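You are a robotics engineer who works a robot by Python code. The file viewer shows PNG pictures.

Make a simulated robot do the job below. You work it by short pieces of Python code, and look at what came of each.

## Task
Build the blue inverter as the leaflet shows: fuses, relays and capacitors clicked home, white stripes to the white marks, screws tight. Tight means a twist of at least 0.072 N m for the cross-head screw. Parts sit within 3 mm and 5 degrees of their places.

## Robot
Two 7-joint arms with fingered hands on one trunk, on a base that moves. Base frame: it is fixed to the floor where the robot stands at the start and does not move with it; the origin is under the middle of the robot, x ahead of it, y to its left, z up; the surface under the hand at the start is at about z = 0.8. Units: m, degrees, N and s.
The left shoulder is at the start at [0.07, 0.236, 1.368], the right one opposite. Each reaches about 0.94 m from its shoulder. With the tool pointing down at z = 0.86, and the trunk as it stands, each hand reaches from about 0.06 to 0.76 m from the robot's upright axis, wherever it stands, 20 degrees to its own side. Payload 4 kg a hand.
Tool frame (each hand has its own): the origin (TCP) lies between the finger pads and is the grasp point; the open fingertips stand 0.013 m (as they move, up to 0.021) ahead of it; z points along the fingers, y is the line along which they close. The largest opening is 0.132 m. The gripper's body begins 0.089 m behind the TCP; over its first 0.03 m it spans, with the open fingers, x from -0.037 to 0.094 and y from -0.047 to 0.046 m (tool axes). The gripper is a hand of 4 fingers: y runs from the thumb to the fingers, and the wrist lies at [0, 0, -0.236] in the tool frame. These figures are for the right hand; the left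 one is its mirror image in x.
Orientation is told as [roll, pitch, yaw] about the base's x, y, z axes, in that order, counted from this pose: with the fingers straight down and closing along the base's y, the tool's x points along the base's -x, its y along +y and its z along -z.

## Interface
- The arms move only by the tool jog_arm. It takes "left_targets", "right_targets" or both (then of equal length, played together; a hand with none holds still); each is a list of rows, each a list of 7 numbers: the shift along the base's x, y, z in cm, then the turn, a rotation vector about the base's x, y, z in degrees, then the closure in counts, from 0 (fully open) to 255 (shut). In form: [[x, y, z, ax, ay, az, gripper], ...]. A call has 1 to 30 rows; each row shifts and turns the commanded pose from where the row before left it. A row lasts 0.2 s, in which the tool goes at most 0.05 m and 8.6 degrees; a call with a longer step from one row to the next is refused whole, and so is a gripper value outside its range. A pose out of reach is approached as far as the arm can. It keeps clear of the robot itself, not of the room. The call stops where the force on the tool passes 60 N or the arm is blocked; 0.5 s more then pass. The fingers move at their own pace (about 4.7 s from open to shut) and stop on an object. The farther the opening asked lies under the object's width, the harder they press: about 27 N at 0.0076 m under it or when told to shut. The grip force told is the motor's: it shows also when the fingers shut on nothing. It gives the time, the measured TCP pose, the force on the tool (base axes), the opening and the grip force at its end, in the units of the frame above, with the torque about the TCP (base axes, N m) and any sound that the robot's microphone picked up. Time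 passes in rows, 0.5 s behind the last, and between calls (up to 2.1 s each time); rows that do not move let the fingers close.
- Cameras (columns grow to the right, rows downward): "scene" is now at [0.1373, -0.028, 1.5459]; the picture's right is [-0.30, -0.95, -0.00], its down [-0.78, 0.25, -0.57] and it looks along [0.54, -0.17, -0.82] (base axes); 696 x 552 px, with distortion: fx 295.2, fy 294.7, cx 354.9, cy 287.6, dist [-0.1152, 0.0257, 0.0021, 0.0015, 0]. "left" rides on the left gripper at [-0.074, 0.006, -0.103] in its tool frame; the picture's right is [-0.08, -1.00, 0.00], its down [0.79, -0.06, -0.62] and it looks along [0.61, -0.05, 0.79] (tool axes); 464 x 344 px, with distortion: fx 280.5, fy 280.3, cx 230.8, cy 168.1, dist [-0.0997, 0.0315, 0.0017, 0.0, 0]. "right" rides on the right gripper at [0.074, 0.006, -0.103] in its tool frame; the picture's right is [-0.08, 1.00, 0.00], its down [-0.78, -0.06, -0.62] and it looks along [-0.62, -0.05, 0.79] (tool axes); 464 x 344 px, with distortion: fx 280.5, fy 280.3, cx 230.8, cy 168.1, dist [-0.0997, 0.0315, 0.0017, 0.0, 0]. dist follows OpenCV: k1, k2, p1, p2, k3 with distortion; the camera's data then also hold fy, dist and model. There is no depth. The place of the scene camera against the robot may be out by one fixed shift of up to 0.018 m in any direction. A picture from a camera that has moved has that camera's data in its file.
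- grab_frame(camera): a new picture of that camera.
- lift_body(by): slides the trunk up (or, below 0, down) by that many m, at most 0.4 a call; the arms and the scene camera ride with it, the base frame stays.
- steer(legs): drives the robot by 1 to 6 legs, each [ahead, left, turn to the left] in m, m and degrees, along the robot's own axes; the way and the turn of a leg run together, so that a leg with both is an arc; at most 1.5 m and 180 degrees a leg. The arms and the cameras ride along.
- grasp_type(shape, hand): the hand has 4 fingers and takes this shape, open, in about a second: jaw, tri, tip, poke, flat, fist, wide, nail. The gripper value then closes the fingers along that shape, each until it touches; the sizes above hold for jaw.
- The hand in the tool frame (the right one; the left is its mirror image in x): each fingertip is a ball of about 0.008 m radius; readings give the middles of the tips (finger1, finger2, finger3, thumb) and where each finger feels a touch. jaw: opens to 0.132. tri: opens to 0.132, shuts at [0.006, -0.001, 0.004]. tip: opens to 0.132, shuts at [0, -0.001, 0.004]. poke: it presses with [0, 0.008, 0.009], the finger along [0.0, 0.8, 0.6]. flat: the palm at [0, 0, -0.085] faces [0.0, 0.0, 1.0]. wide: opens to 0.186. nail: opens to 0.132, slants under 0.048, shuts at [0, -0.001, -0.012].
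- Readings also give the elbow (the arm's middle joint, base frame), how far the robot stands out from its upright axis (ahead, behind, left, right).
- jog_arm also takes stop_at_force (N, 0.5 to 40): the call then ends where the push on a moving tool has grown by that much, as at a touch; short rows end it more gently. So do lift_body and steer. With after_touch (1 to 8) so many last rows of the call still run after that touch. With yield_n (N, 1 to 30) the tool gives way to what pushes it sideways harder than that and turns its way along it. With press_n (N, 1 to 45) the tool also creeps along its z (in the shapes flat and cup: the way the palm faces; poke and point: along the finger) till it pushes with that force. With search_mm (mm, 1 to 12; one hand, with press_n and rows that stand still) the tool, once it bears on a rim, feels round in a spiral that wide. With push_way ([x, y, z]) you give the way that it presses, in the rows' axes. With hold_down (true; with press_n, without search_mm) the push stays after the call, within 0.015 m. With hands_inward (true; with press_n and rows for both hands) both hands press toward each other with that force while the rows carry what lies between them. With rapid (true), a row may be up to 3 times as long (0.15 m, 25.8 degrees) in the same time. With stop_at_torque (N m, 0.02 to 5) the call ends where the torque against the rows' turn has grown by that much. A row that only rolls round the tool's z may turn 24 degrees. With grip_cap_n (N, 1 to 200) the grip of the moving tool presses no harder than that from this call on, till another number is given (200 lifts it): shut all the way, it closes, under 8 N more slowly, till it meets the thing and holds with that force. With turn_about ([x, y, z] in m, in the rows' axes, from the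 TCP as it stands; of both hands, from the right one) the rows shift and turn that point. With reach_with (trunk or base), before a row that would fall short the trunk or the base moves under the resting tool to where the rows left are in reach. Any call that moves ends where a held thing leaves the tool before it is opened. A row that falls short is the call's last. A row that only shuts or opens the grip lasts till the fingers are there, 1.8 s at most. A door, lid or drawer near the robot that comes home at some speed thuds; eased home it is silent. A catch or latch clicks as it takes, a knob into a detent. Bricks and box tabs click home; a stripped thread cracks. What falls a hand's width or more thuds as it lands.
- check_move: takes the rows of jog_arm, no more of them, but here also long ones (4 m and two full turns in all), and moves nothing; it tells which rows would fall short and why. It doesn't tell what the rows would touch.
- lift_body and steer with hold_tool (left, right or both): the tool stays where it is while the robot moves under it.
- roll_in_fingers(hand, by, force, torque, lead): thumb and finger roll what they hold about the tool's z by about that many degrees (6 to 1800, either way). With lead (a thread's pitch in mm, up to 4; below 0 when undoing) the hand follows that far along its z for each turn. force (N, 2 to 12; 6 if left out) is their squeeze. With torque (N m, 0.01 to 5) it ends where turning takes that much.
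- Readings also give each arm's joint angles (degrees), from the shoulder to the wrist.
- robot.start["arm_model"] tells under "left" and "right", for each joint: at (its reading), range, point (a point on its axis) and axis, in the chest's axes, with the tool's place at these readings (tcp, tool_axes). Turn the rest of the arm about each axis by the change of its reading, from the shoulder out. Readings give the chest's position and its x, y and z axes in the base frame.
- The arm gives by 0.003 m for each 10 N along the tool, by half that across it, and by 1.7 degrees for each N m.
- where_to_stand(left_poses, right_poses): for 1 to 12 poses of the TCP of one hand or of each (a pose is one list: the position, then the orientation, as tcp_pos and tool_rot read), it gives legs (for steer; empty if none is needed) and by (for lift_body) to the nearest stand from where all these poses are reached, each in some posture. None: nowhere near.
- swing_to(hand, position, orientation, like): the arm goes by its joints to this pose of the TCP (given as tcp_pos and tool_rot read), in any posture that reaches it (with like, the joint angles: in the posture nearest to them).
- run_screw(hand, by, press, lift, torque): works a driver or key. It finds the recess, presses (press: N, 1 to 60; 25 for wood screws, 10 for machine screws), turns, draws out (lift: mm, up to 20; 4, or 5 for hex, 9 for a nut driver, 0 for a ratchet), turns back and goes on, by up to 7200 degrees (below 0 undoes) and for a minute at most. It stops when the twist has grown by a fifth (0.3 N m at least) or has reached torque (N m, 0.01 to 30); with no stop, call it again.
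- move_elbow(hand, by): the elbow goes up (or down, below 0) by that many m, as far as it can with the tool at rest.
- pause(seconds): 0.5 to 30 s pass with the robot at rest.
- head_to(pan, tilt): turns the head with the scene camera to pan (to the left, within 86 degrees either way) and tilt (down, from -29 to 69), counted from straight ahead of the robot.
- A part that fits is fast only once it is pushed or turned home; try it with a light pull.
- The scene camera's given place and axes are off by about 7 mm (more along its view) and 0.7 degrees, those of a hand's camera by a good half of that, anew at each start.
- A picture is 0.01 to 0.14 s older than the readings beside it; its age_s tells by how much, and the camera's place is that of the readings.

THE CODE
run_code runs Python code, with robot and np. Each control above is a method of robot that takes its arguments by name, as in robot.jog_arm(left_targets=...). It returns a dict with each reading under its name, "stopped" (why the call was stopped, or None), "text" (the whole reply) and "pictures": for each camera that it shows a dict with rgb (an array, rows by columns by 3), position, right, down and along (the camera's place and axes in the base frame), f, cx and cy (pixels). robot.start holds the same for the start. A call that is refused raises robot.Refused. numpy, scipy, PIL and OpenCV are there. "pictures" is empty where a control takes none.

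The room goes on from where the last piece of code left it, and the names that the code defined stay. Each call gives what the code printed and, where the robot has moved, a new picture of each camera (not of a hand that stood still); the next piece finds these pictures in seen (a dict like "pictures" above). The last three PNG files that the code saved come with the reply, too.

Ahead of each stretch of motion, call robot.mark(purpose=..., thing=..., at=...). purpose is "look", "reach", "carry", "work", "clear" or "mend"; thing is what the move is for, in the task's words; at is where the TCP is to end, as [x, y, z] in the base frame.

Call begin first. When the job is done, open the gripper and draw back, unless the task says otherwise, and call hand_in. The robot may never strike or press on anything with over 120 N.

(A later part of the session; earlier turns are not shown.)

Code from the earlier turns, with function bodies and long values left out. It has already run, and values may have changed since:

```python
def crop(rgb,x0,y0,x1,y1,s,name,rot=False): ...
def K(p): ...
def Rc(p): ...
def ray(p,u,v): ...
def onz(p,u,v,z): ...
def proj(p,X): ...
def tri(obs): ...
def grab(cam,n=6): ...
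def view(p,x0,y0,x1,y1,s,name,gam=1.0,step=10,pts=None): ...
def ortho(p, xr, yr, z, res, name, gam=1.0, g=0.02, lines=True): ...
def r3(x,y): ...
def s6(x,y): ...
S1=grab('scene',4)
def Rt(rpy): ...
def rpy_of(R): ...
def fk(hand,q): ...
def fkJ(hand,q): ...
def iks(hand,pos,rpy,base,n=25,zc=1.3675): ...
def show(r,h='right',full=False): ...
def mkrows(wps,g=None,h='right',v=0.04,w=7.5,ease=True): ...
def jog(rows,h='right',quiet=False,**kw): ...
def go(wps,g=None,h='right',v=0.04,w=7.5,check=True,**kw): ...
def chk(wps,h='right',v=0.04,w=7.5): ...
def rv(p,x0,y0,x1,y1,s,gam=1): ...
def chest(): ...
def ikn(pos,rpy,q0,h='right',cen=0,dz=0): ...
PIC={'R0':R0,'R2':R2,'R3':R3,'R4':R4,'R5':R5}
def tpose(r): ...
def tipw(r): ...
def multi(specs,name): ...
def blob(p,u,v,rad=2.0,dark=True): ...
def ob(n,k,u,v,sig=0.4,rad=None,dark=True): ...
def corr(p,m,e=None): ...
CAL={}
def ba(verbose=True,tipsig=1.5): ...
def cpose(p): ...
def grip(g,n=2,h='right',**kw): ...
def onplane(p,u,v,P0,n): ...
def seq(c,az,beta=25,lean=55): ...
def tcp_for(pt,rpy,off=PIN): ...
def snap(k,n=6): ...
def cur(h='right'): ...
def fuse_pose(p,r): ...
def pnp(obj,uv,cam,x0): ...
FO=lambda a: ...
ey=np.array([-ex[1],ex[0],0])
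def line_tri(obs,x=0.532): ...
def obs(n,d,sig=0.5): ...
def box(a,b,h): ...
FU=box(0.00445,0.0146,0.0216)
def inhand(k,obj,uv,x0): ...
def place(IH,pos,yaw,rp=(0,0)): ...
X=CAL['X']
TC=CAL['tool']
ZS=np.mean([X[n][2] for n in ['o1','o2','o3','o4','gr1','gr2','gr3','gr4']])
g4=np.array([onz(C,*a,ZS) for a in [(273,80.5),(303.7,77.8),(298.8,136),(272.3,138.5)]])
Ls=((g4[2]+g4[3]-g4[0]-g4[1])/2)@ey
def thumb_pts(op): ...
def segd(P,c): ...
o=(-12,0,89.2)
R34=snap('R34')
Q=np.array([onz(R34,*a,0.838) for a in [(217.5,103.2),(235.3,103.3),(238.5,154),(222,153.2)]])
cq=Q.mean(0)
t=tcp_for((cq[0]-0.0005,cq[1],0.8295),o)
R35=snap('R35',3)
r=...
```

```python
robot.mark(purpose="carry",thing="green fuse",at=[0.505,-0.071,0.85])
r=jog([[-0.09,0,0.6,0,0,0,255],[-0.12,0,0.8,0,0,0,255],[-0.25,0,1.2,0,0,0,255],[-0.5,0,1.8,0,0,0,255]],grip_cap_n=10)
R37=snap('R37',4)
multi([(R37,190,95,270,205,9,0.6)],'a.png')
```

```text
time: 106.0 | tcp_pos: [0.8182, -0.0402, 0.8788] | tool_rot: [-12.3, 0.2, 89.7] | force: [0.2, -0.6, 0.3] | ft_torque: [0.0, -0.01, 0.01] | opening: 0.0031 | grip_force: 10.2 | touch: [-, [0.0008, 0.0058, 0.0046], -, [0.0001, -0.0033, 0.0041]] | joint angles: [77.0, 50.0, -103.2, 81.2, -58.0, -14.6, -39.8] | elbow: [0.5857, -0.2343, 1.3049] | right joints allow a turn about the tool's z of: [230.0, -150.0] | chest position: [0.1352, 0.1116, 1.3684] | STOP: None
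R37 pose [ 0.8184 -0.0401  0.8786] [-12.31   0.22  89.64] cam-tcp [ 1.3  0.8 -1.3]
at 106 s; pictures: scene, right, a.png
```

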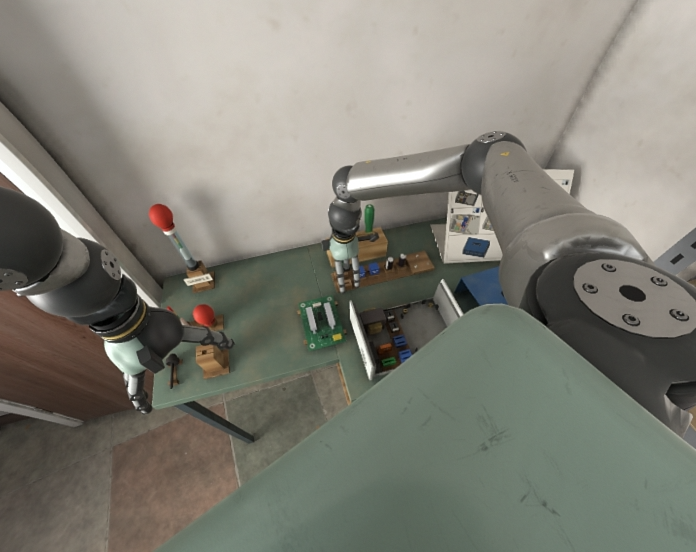

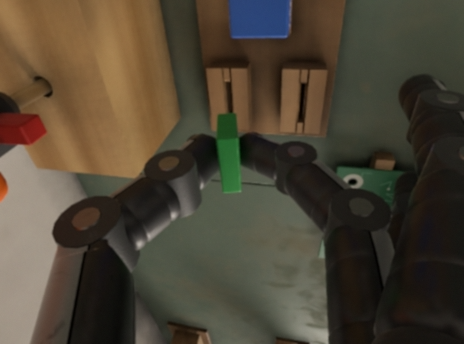

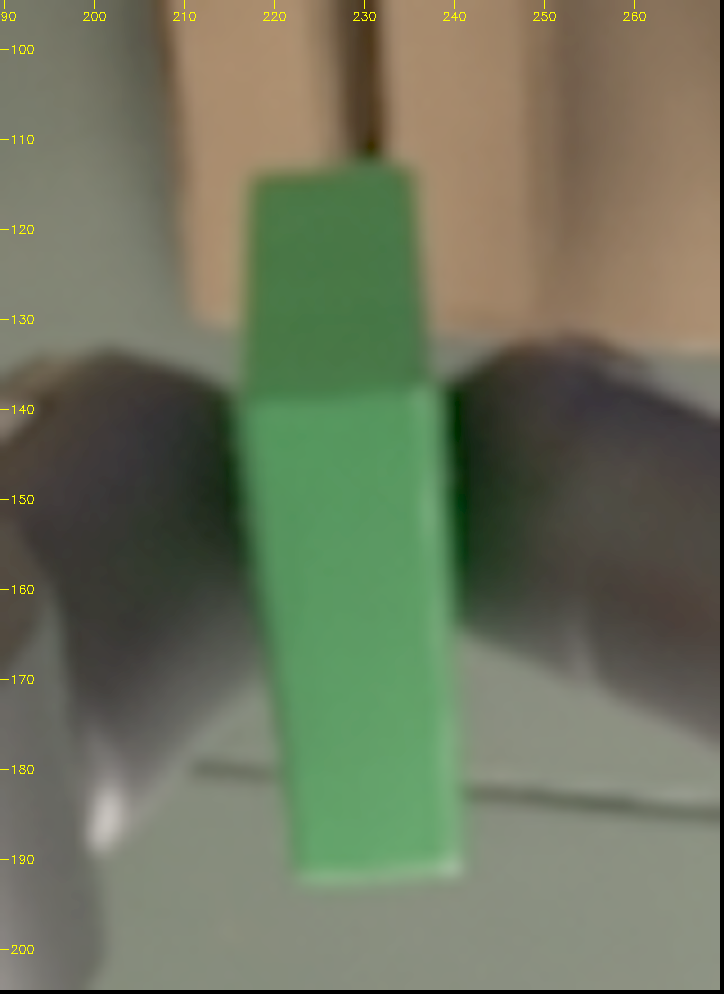

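```python
IH=inhand('R37',FU,[(215.8,139),(239,137),(222.2,192.8),(241.2,191.7),(217.2,114),(235.7,112.6)],[0.82,-0.04,0.86,0,-12,0])
SG=np.array([0.505,-0.0715,ZS]);t,R=place(IH,SG+[0,0,0.019],-1.65);print(t,rpy_of(R))
wp=[((0.802,-0.045,0.925),None),((0.72,-0.068,0.938),R),((0.54,t[1],0.925),R),(t+[0,0,0.025],R),(t,R)]
r=go(wp,v=0.03)
R38=snap('R38')
view(R38,130,60,300,205,7,'a.png',gam=0.55,pts=list(g4))
```

```text
R37 obj [ 0.8217 -0.0375  0.8604] [ -0.1 -13.9  -1.2] rms 0.27 in tool [-0.0026  0.0006  0.0185]
[ 0.5061 -0.0742  0.8641] [ 1.5431 -0.1168 89.218 ]
time: 109.4 | tcp_pos: [0.5071, -0.0732, 0.8635] | tool_rot: [1.5, -0.2, 88.9] | force: [0.5, -0.2, -0.8] | ft_torque: [0.01, 0.02, 0.03] | opening: 0.0031 | grip_force: 10.1 | touch: [-, [-0.0003, 0.0051, 0.0053], -, [0.0004, -0.0042, 0.0033]] | joint angles: [67.9, 68.8, -109.0, 128.4, -61.8, -28.6, -15.6] | elbow: [0.5135, -0.3327, 1.2968] | right joints allow a turn about the tool's z of: [190.0, -160.0] | chest position: [0.1354, 0.1103, 1.3669] | STOP: None
R38 pose [ 0.5073 -0.0734  0.8634] [ 1.53 -0.23 88.96] cam-tcp [ 1.1 -1.3 -0.4]
at 109 s; pictures: scene, right, a.png
```

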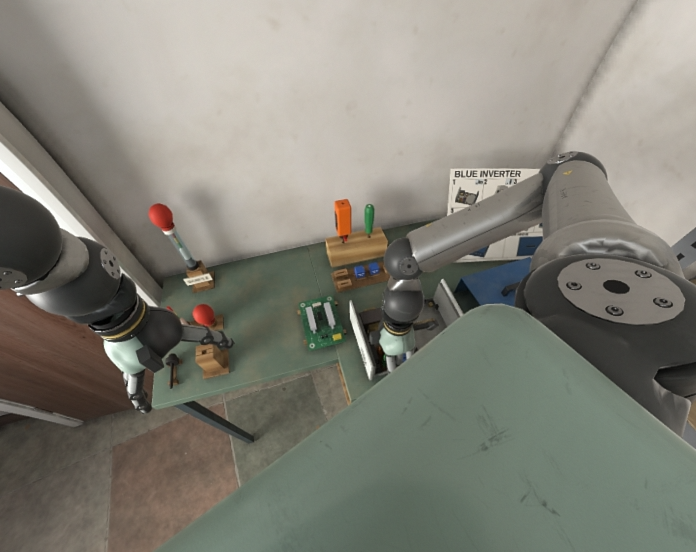

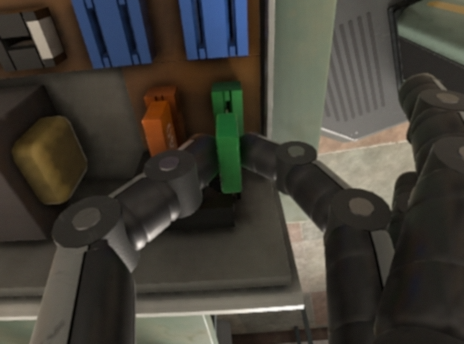

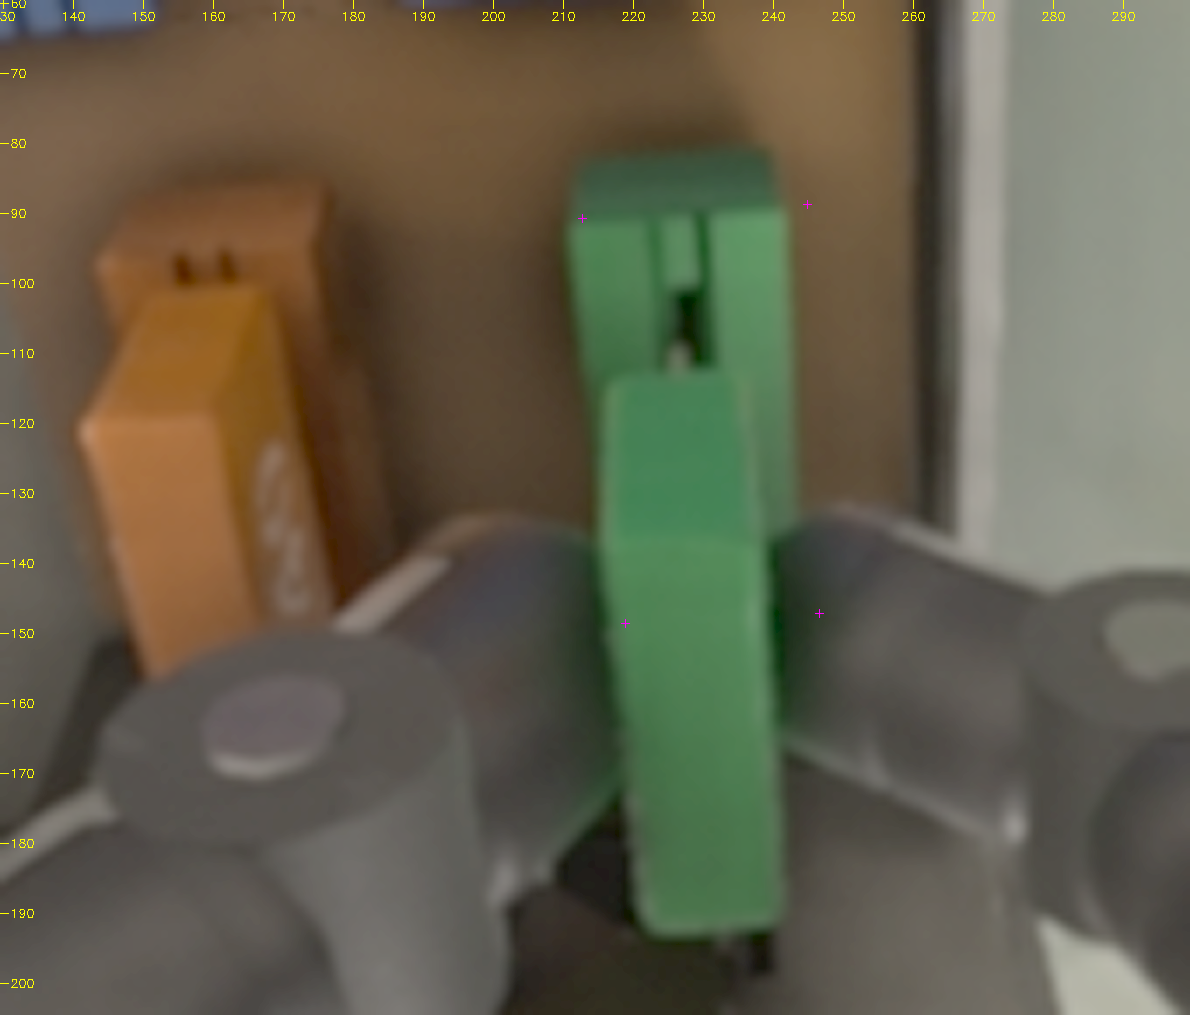

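```python
C=R38
SG=np.mean([onz(C,*a,ZS) for a in [(210.6,91.6),(242.2,89.2)]],0)+ey*Ls/2
p,R=cpose(PIC['R38']);fb=p+R@IH[0];d=(SG-fb)*100;print(SG,fb,d,'blade',onplane(C,226.4,108.5,fb-0.0112*ey,ey),'slot end',onz(C,227,100.8,ZS))
r=jog([[d[0]/2,d[1]/2,-0.25,0,0,0,255]]*2+[[0,0,-0.2,0,0,0,255]]*6,stop_at_force=4)
p,R=cur();gap=(p+R@IH[0])[2]-ZS;print('gap',gap)
if gap<0.0095:
    robot.mark(purpose="work",thing="green fuse",at=[float(p[0]),float(p[1]),0.844])
    r=grip(255,12,press_n=17,push_way=[0,0,-1],grip_cap_n=22)
R39=snap('R39')
view(R39,130,70,300,205,7,'a.png',gam=0.55)
```

```text
[ 0.5055 -0.0712  0.8266] [ 0.5062 -0.0707  0.8449] [-0.0648 -0.0491 -1.8381] blade [ 0.5059 -0.0819  0.8329] slot end [ 0.5053 -0.0831  0.8266]
time: 111.4 | tcp_pos: [0.5063, -0.0727, 0.8525] | tool_rot: [1.5, -0.3, 89.1] | force: [1.0, 0.3, -3.3] | ft_torque: [0.0, -0.01, 0.01] | opening: 0.0031 | grip_force: 10.2 | touch: [-, [0.0005, 0.005, 0.0047], -, [0.0001, -0.0042, 0.0043]] | joint angles: [66.3, 68.2, -109.2, 127.0, -59.8, -29.5, -17.1] | elbow: [0.514, -0.33, 1.2938] | right joints allow a turn about the tool's z of: [190.0, -150.0] | chest position: [0.1354, 0.1103, 1.3668] | stopped in row 7 (right hand): the force on the tool changed by as much as was asked; the commanded pose now lies on the row's line, as far along as the tool got | STOP: stopped in row 7 (right hand): the force on the tool changed by as much as was asked; the commanded pose now lies on the row's line, as far along as the tool got
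gap 0.007461091973371192
time: 113.9 | tcp_pos: [0.5059, -0.0731, 0.8438] | tool_rot: [1.4, -0.5, 89.0] | force: [-0.7, -1.3, 15.7] | mean force: [0.37, -1.12, 11.72] | ft_torque: [0.03, 0.08, -0.04] | opening: 0.0048 | grip_force: 21.8 | touch: [-, [-0.0006, 0.0049, 0.004], -, [0.0003, -0.0032, 0.0033]] | joint angles: [65.0, 67.6, -109.3, 125.3, -58.0, -29.8, -18.8] | elbow: [0.5155, -0.3291, 1.2904] | right joints allow a turn about the tool's z of: [190.0, -150.0] | chest position: [0.1338, 0.111, 1.3671] | heard: snap | STOP: None
R39 pose [ 0.5063 -0.0729  0.8436] [ 1.44 -0.48 89.08] cam-tcp [ 2.9  1.2 -1.1]
at 114 s; pictures: scene, right, a.png
```

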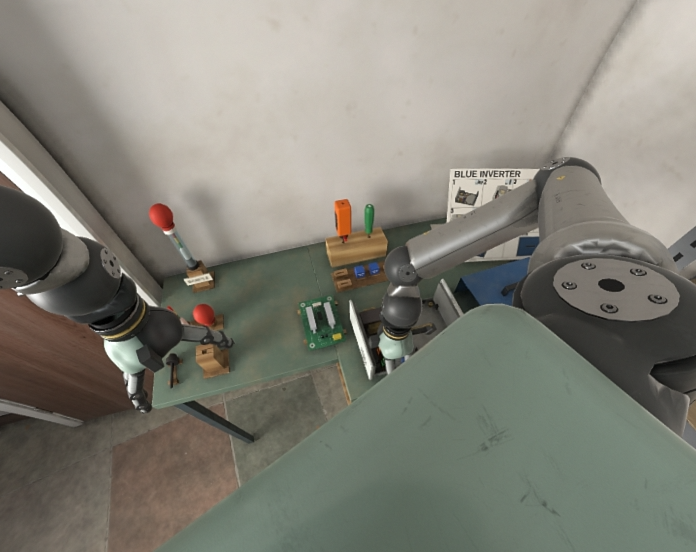

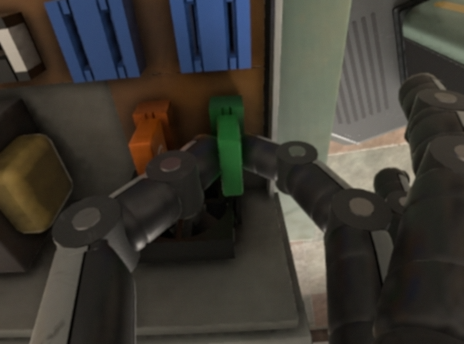

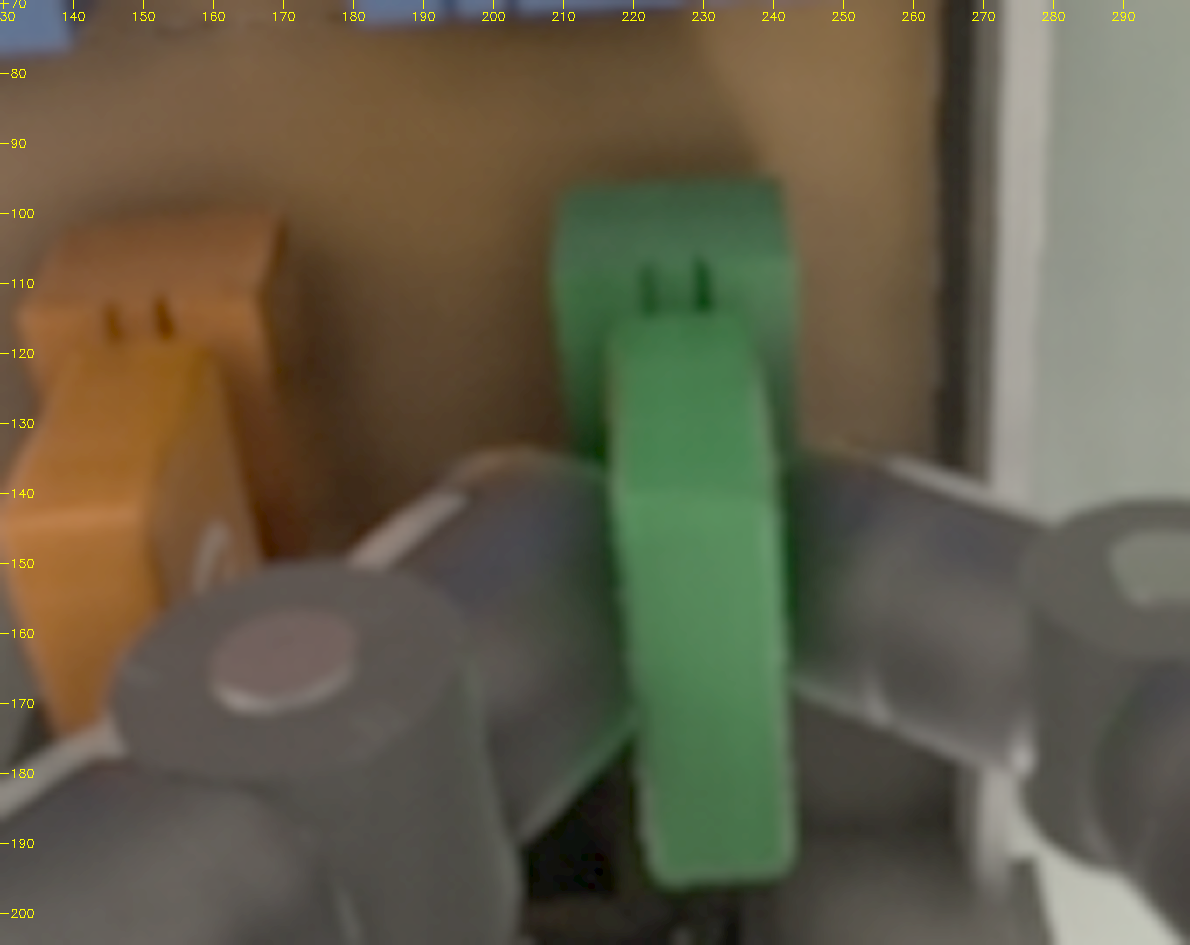

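```python
r=grip(255,5,press_n=2,push_way=[0,0,1])
multi([(CAL['R2'],108,85,235,145,9,0.7),(CAL['R0'],305,200,380,242,12,0.7),(CAL['S1'],205,462,280,515,7,0.7)],'a.png')
multi([(CAL['R32'],0,0,130,90,6,0.5),(CAL['R30'],0,0,130,80,5,0.5),(CAL['R4'],160,65,250,120,9,0.5),(CAL['R2'],200,0,260,30,9,0.5)],'b.png')
```

```text
time: 115.2 | tcp_pos: [0.5063, -0.0732, 0.8457] | tool_rot: [1.5, -0.4, 89.1] | force: [1.0, 0.2, -1.7] | mean force: [0.15, 0.19, -2.1] | ft_torque: [0.0, 0.0, 0.02] | opening: 0.0035 | grip_force: 22.5 | touch: [-, [0.0003, 0.0054, 0.0045], -, [-0.0005, -0.0035, 0.0038]] | joint angles: [65.1, 67.7, -109.1, 125.8, -58.6, -29.9, -18.2] | elbow: [0.5142, -0.3279, 1.2931] | right joints allow a turn about the tool's z of: [190.0, -150.0] | chest position: [0.1348, 0.1117, 1.367] | STOP: None
Traceback (most recent call last):
  File "code58", line 3, in <module>
    multi([(CAL['R2'],108,85,235,145,9,0.7),(CAL['R0'],305,200,380,242,12,0.7),(CAL['S1'],205,462,280,515,7,0.7)],'a.png')
                                                                                ~~~^^^^^^
KeyError: 'S1'
at 115 s; pictures: scene
```

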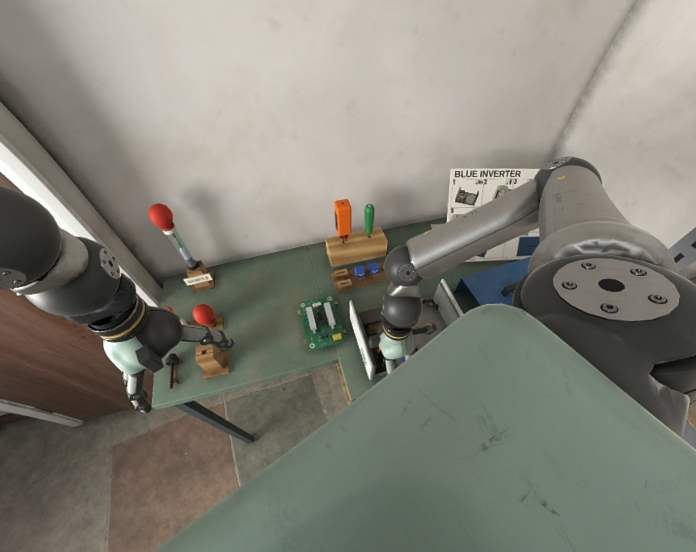

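```python
multi([(CAL['R2'],108,85,235,145,9,0.7),(CAL['R0'],305,200,380,242,12,0.7),(S1,205,442,280,515,7,0.7)],'a.png')
multi([(CAL['R32'],0,0,130,90,6,0.5),(CAL['R30'],0,0,130,80,5,0.5),(CAL['R4'],160,65,250,120,9,0.5),(CAL['R2'],200,0,260,30,9,0.5)],'b.png')
```

```text
at 115 s; pictures: a.png, b.png
```

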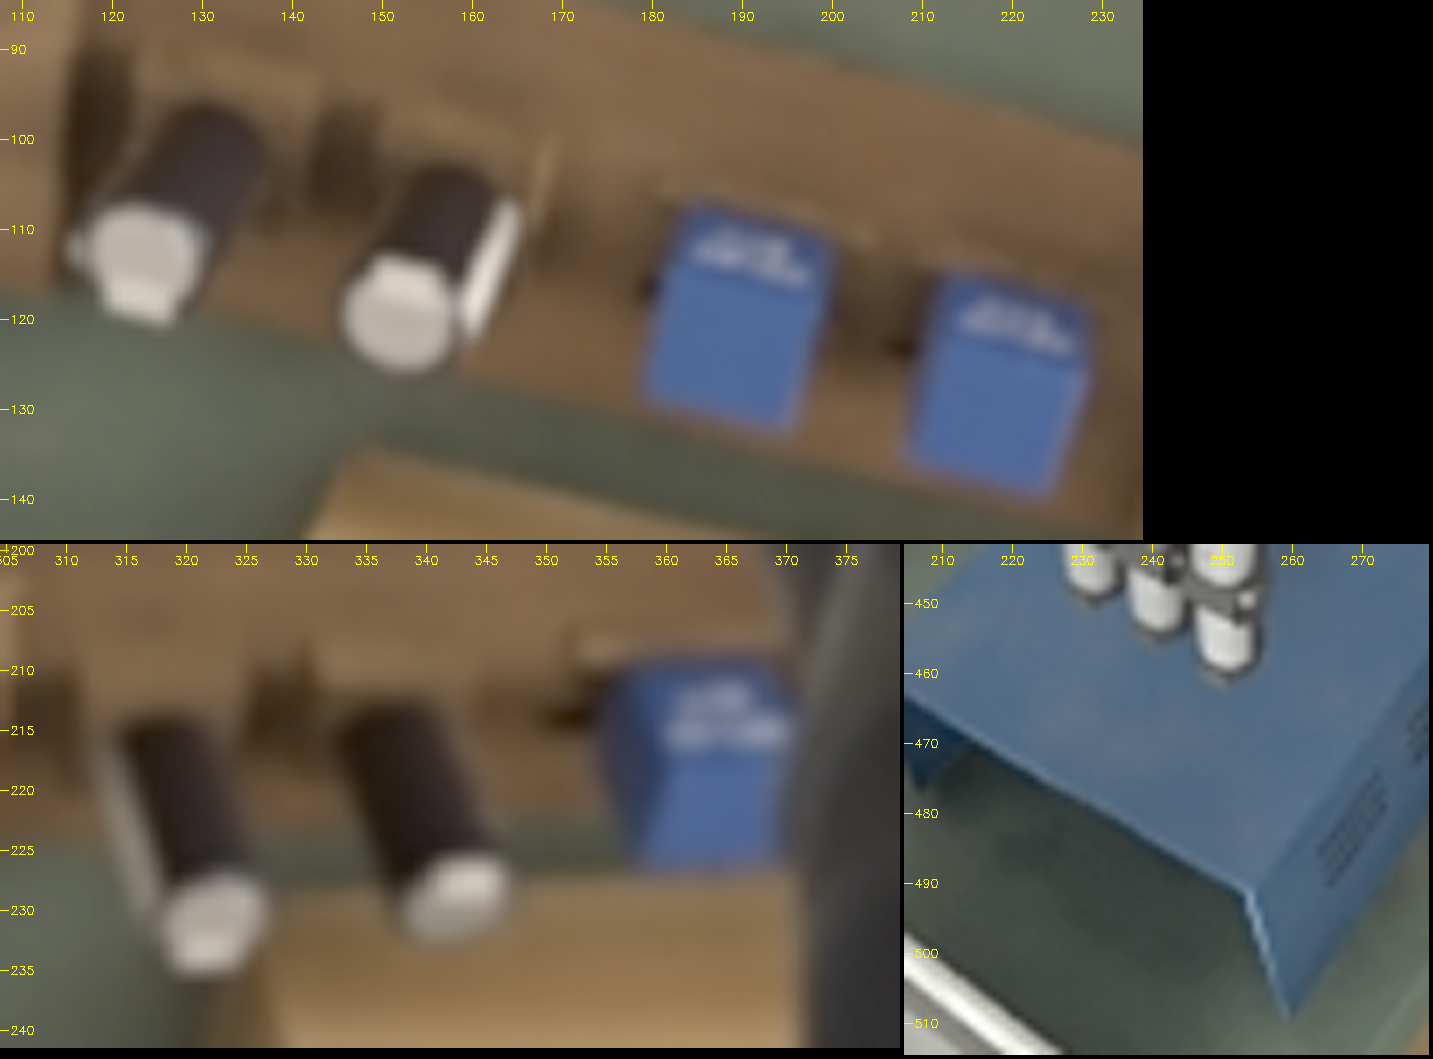

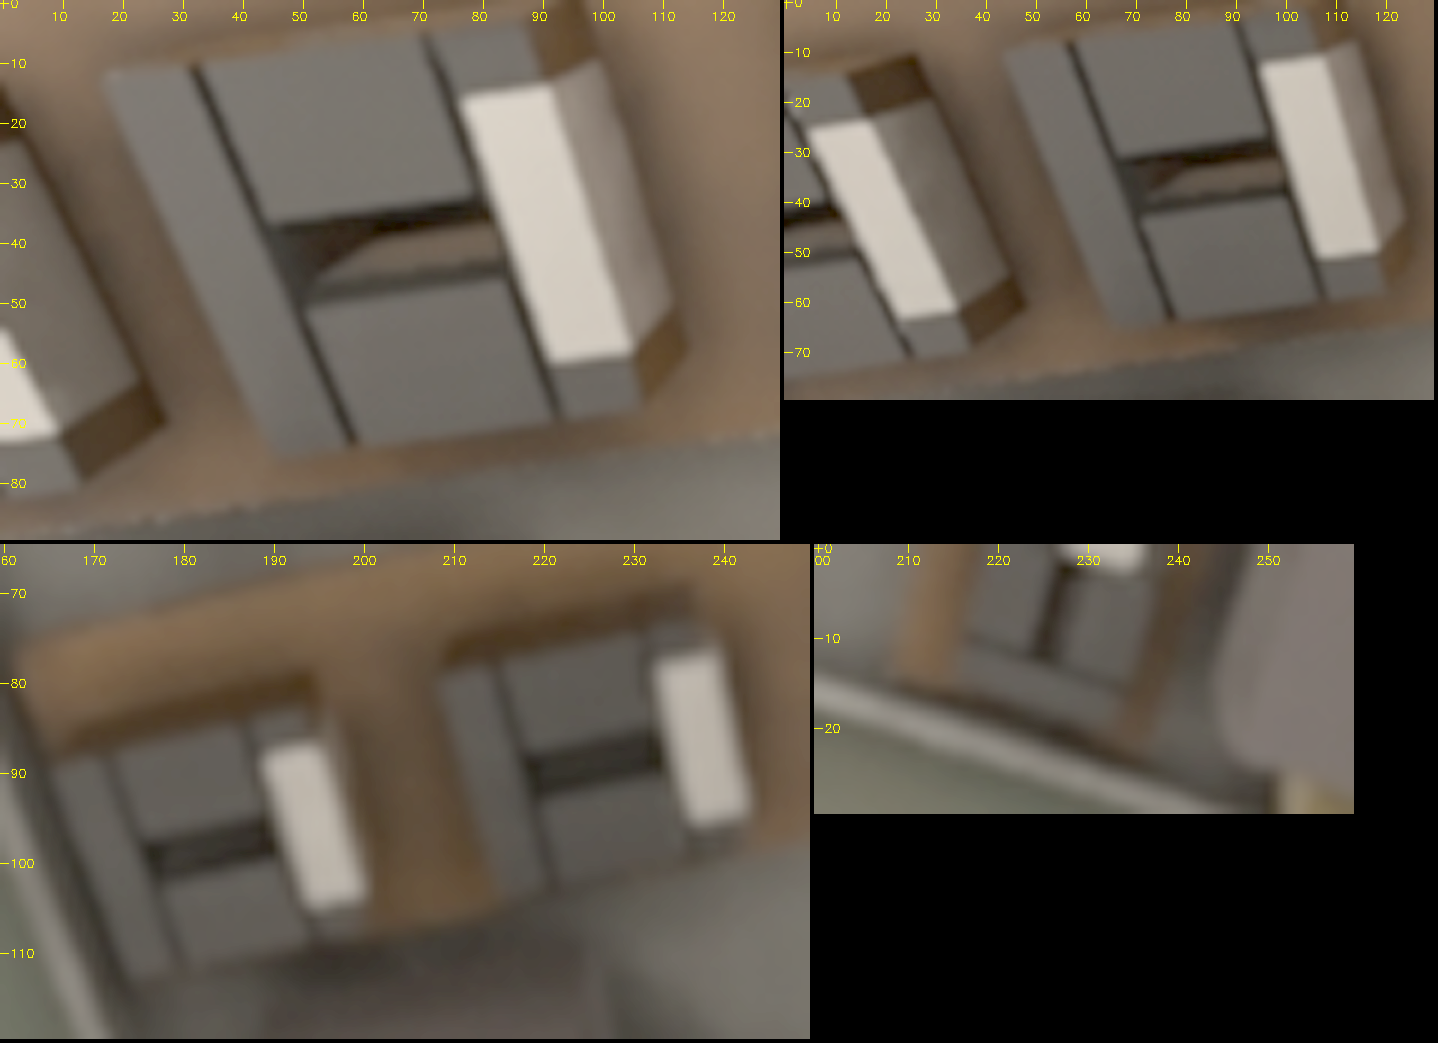

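```python
c1=tri([(CAL['R2'],152,119.5),(CAL['R0'],342.5,229.3)]);c2=tri([(CAL['R2'],123.6,113),(CAL['R0'],322.2,230.7)]);print(c1,c2)
robot.mark(purpose="clear",thing="green fuse",at=[0.507,-0.075,0.885])
r=grip(228,1,quiet=True)
robot.mark(purpose="reach",thing="capacitor",at=[0.808,-0.193,0.848])
r=go([((0.506,-0.074,0.885),None),((0.60,-0.14,0.935),(2,0,80)),((0.76,-0.19,0.93),(4,0,66)),((0.803,-0.197,0.895),(4,0,62))],g=200)
R40=snap('R40')
view(R40,100,0,340,170,6,'a.png',gam=0.6)
```

```text
(array([ 0.8076, -0.1935,  0.8539]), [0.1, 0.1]) (array([ 0.8077, -0.2354,  0.8538]), [0.0, 0.0])
time: 119.2 | tcp_pos: [0.8047, -0.1964, 0.8941] | tool_rot: [4.1, 0.3, 61.9] | force: [1.0, 0.3, 0.2] | ft_torque: [-0.01, 0.03, -0.02] | opening: 0.0304 | grip_force: 0.1 | joint angles: [77.2, 57.7, -100.4, 62.1, -70.4, 6.8, -36.4] | elbow: [0.5624, -0.2748, 1.3164] | right joints allow a turn about the tool's z of: [220.0, -150.0] | chest position: [0.1365, 0.1113, 1.3666] | STOP: None
R40 pose [ 0.8048 -0.1966  0.8942] [ 4.11  0.23 61.93] cam-tcp [ 0.5 -1.1  0.9]
at 119 s; pictures: scene, right, a.png
```

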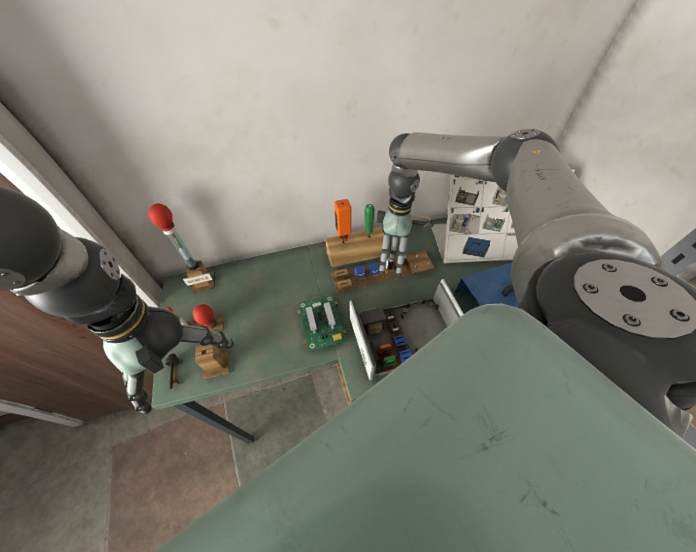

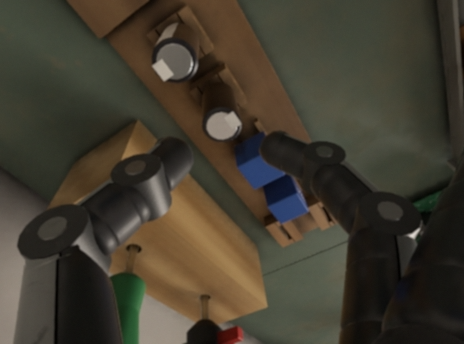

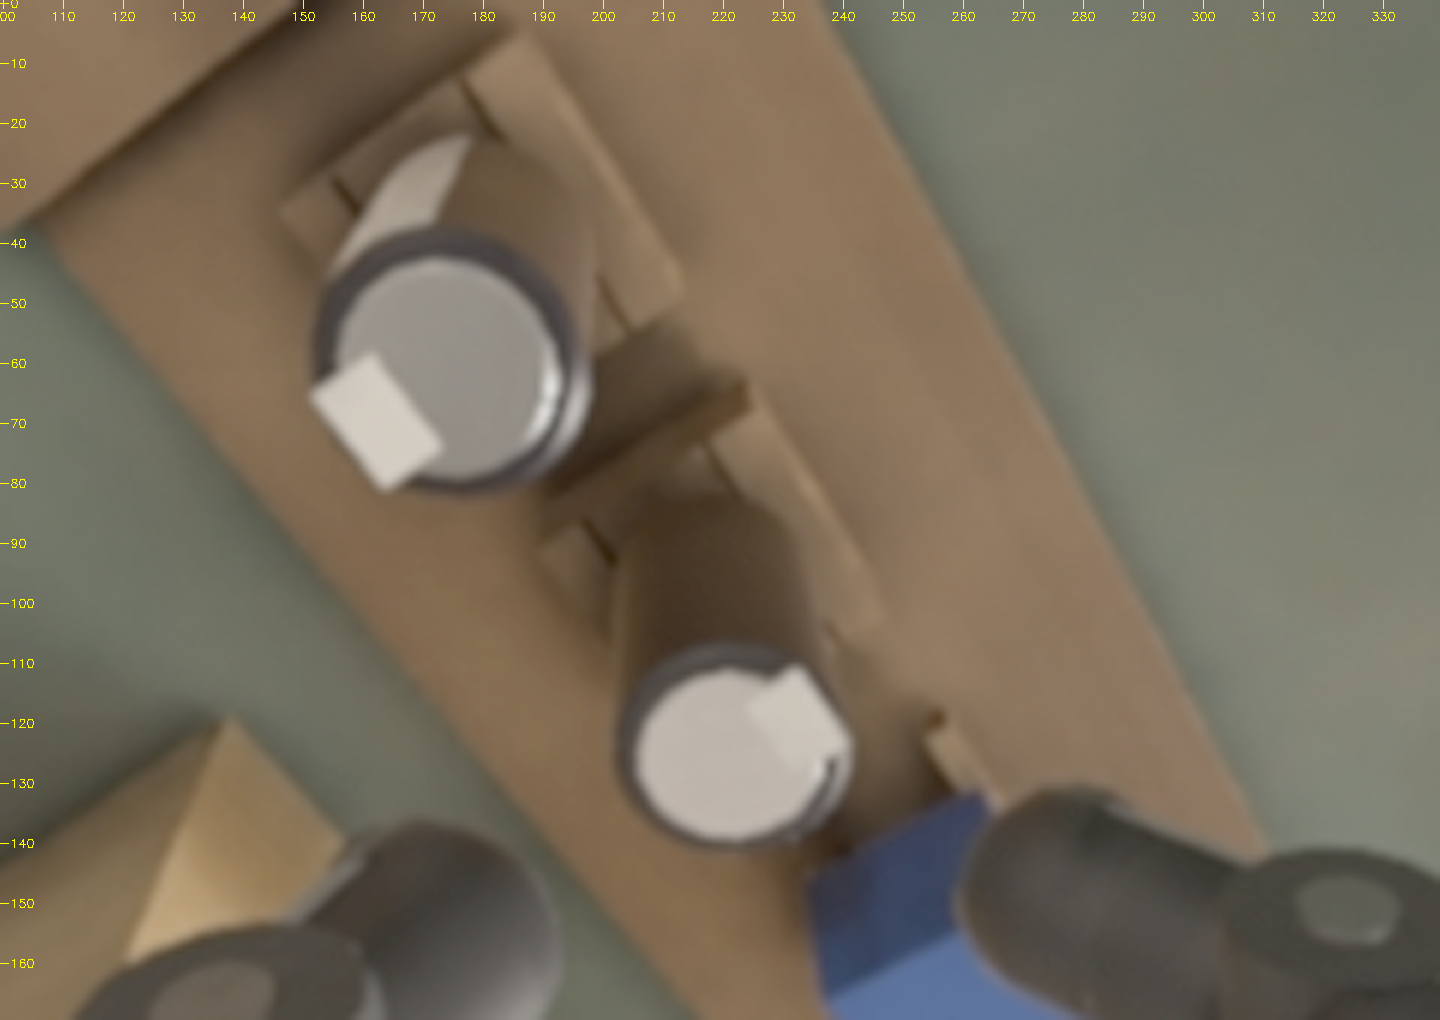

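```python
c1=tri([(CAL['R2'],152,119.5),(CAL['R0'],342.5,229.3),(R40,221.6,125.3)]);c2=tri([(CAL['R2'],123.6,113),(CAL['R0'],322.2,230.7),(R40,174,60.8)]);print(c1,c2)
c1=c1[0];c2=c2[0]
print('dia',np.linalg.norm(onz(R40,202,125,0.852)-onz(R40,241.5,124,0.852)),'patch',onz(R40,232,118.5,0.854)-c1,onz(R40,162,70,0.854)-c2)
r=show(robot.grasp_type(shape='tri',hand='right'),full=True)
o=(3,0,85);PT=np.array([0.006,-0.001,0.004])
t=tcp_for((c1[0],c1[1],0.872),o,PT)
r=go([(t,o)],g=195,w=4,quiet=True)
r=grip(195,2);print(r['right_fingertips'])
R41=snap('R41')
view(R41,100,30,340,200,6,'a.png',gam=0.6,pts=list(tipw(r))+[c1])
```

```text
(array([ 0.8076, -0.193 ,  0.8544]), [0.4, 0.6, 1.0]) (array([ 0.8074, -0.2351,  0.8542]), [0.2, 0.4, 0.6])
dia 0.02235664893273056 patch [-0.0065  0.001  -0.0004] [ 0.0077  0.0008 -0.0002]
time: 120.1 | tcp_pos: [0.8047, -0.1961, 0.8943] | tool_rot: [4.0, 0.2, 61.9] | force: [0.2, 1.2, -0.1] | ft_torque: [-0.01, 0.0, 0.01] | opening: 0.1322 | grip_force: 0.1 | shape: tri | fingertips: [[0.0232, 0.0724, 0.0083], [-0.0003, 0.0723, 0.0064], [-0.0226, 0.1021, -0.0124], [-0.0001, -0.0726, 0.0048]] | joint angles: [77.2, 57.8, -100.4, 62.3, -70.3, 6.6, -36.2] | elbow: [0.5676, -0.2759, 1.312] | robot x, y, heading: [0.1326, 0.1121, 20.1] | chest position: [0.1362, 0.1112, 1.3666] | STOP: None
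time: 122.9 | tcp_pos: [0.8067, -0.1867, 0.8757] | tool_rot: [3.1, 0.1, 84.8] | force: [0.3, 0.1, -0.2] | mean force: [-0.11, -0.25, -0.14] | ft_torque: [0.03, 0.02, -0.02] | opening: 0.0309 | grip_force: 0.1 | joint angles: [77.3, 55.4, -104.5, 62.0, -66.9, 6.4, -56.3] | elbow: [0.5738, -0.2636, 1.3111] | right joints allow a turn about the tool's z of: [240.0, -130.0] | chest position: [0.1363, 0.1114, 1.3666] | STOP: None
[[0.0226, 0.0224, 0.0053], [-0.0002, 0.0222, 0.0055], [-0.023, 0.1, -0.0099], [0.0001, -0.024, 0.0026]]
R41 pose [ 0.8066 -0.1869  0.8758] [ 3.06  0.1  84.79] cam-tcp [-0.7 -1.2  0.9]
at 123 s; pictures: scene, right, a.png
```

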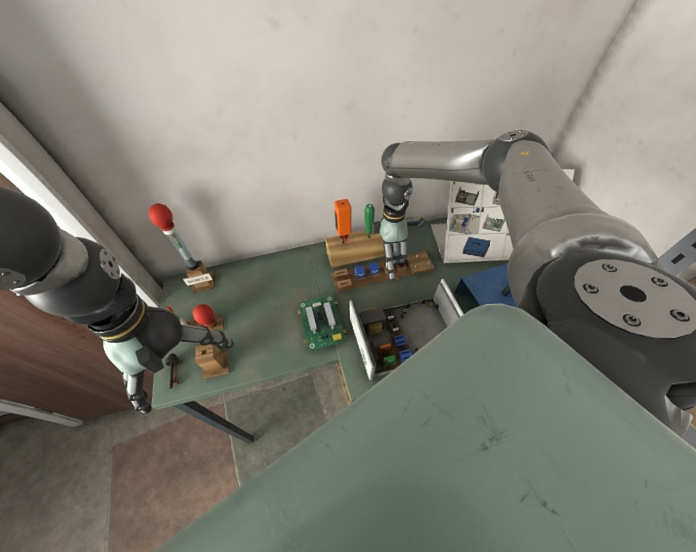

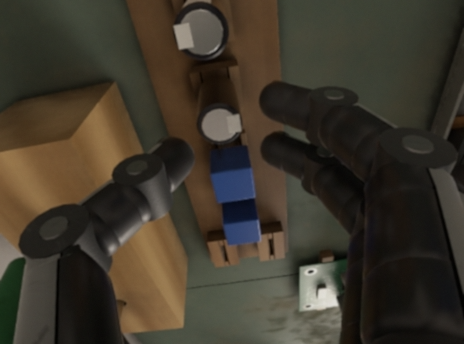

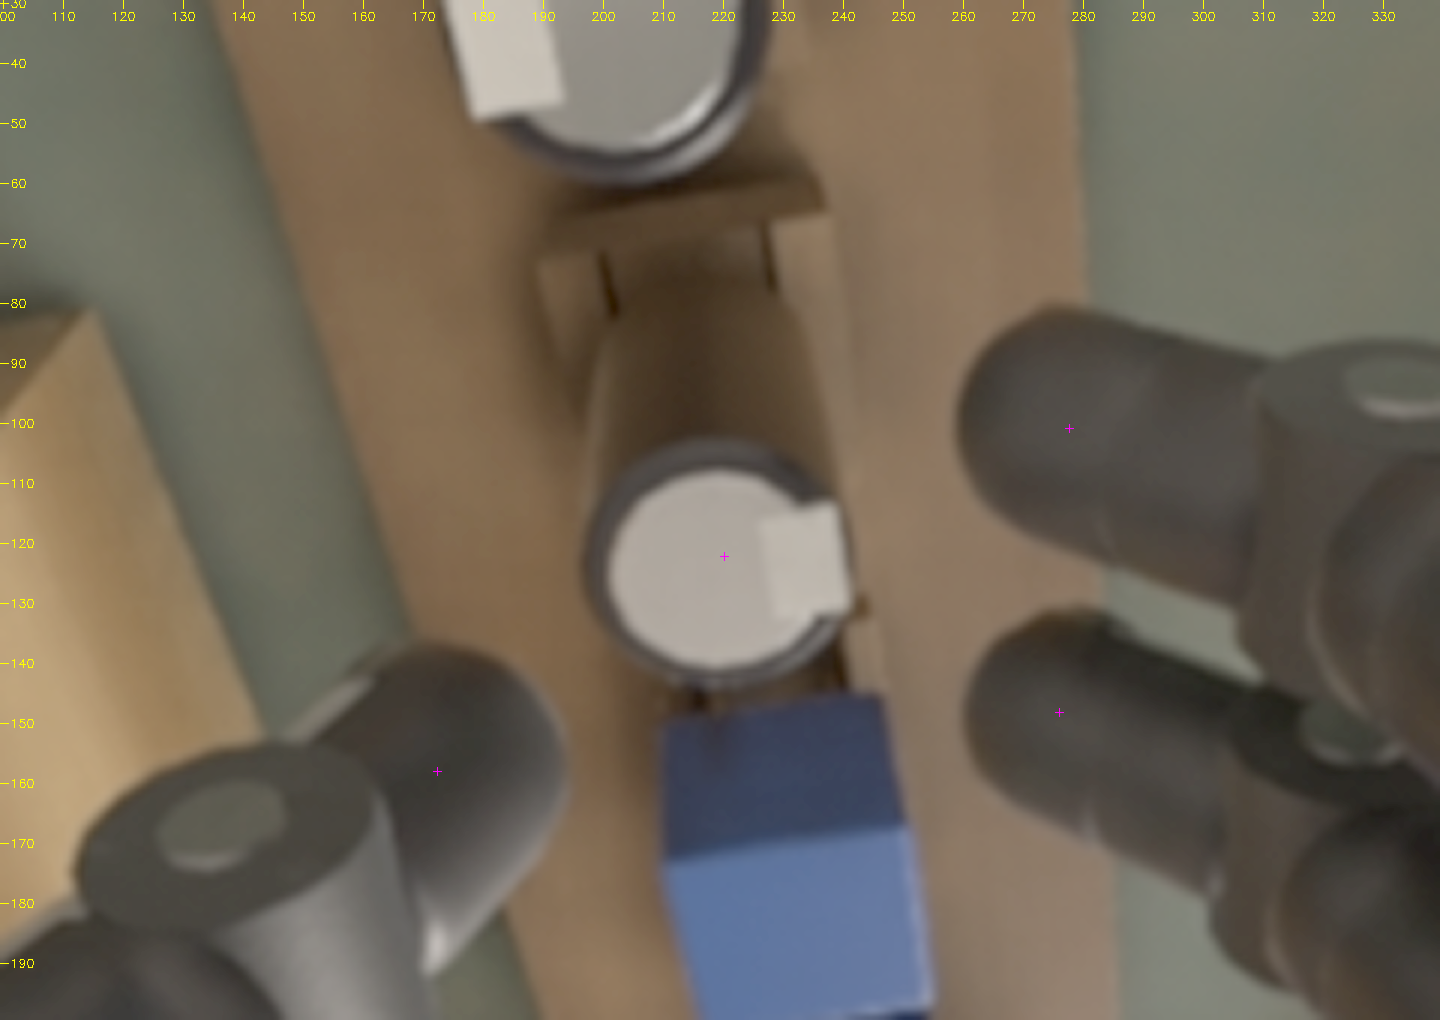

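```python
cc=onz(R41,219,124.2,0.8545);print(cc)
o=(4,0,88);PT=np.array([0.007,0.0,0.004])
t=tcp_for((cc[0],cc[1],0.8445),o,PT)
r=go([(t+[0,0,0.017],o),(t,o)],v=0.012)
R42=snap('R42',4)
r=grip(255,2,grip_cap_n=5);print(r['right_fingertips'])
R43=snap('R43',4)
multi([(R42,160,70,310,190,7,0.55),(R43,160,70,310,190,7,0.55)],'a.png')
```

```text
[ 0.8083 -0.1922  0.8545]
time: 124.2 | tcp_pos: [0.8085, -0.1851, 0.8491] | tool_rot: [4.3, -0.2, 87.9] | force: [0.4, -0.7, 0.0] | ft_torque: [-0.01, -0.03, -0.04] | opening: 0.0314 | grip_force: 0.0 | joint angles: [74.6, 51.1, -105.9, 54.8, -64.8, 9.6, -61.3] | elbow: [0.5803, -0.2429, 1.2934] | right joints allow a turn about the tool's z of: [250.0, -130.0] | chest position: [0.1364, 0.1115, 1.3666] | STOP: None
R42 pose [ 0.8084 -0.1854  0.8491] [ 4.28 -0.18 87.91] cam-tcp [-0.6 -1.9  0.2]
time: 126.5 | tcp_pos: [0.8087, -0.1853, 0.8489] | tool_rot: [4.2, -0.2, 87.9] | force: [-0.2, 0.4, 0.2] | mean force: [-0.14, 0.06, 0.23] | ft_torque: [-0.01, -0.03, 0.02] | opening: 0.0116 | grip_force: 3.7 | touch: [[0.0176, 0.0053, 0.0054], [0.0022, 0.0101, 0.0046], -, [0.0036, -0.0096, 0.0043]] | joint angles: [74.5, 51.1, -105.9, 54.8, -64.8, 9.6, -61.3] | elbow: [0.5797, -0.2436, 1.2957] | right joints allow a turn about the tool's z of: [250.0, -130.0] | chest position: [0.1364, 0.1114, 1.3666] | STOP: None
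[[0.0229, 0.0093, 0.0044], [0.0004, 0.016, 0.0054], [-0.0233, 0.0953, -0.0055], [-0.0005, -0.0161, 0.0023]]
R43 pose [ 0.8086 -0.1856  0.8489] [ 4.21 -0.18 87.9 ] cam-tcp [-0.6 -1.9  0.3]
at 127 s; pictures: scene, right, a.png
```

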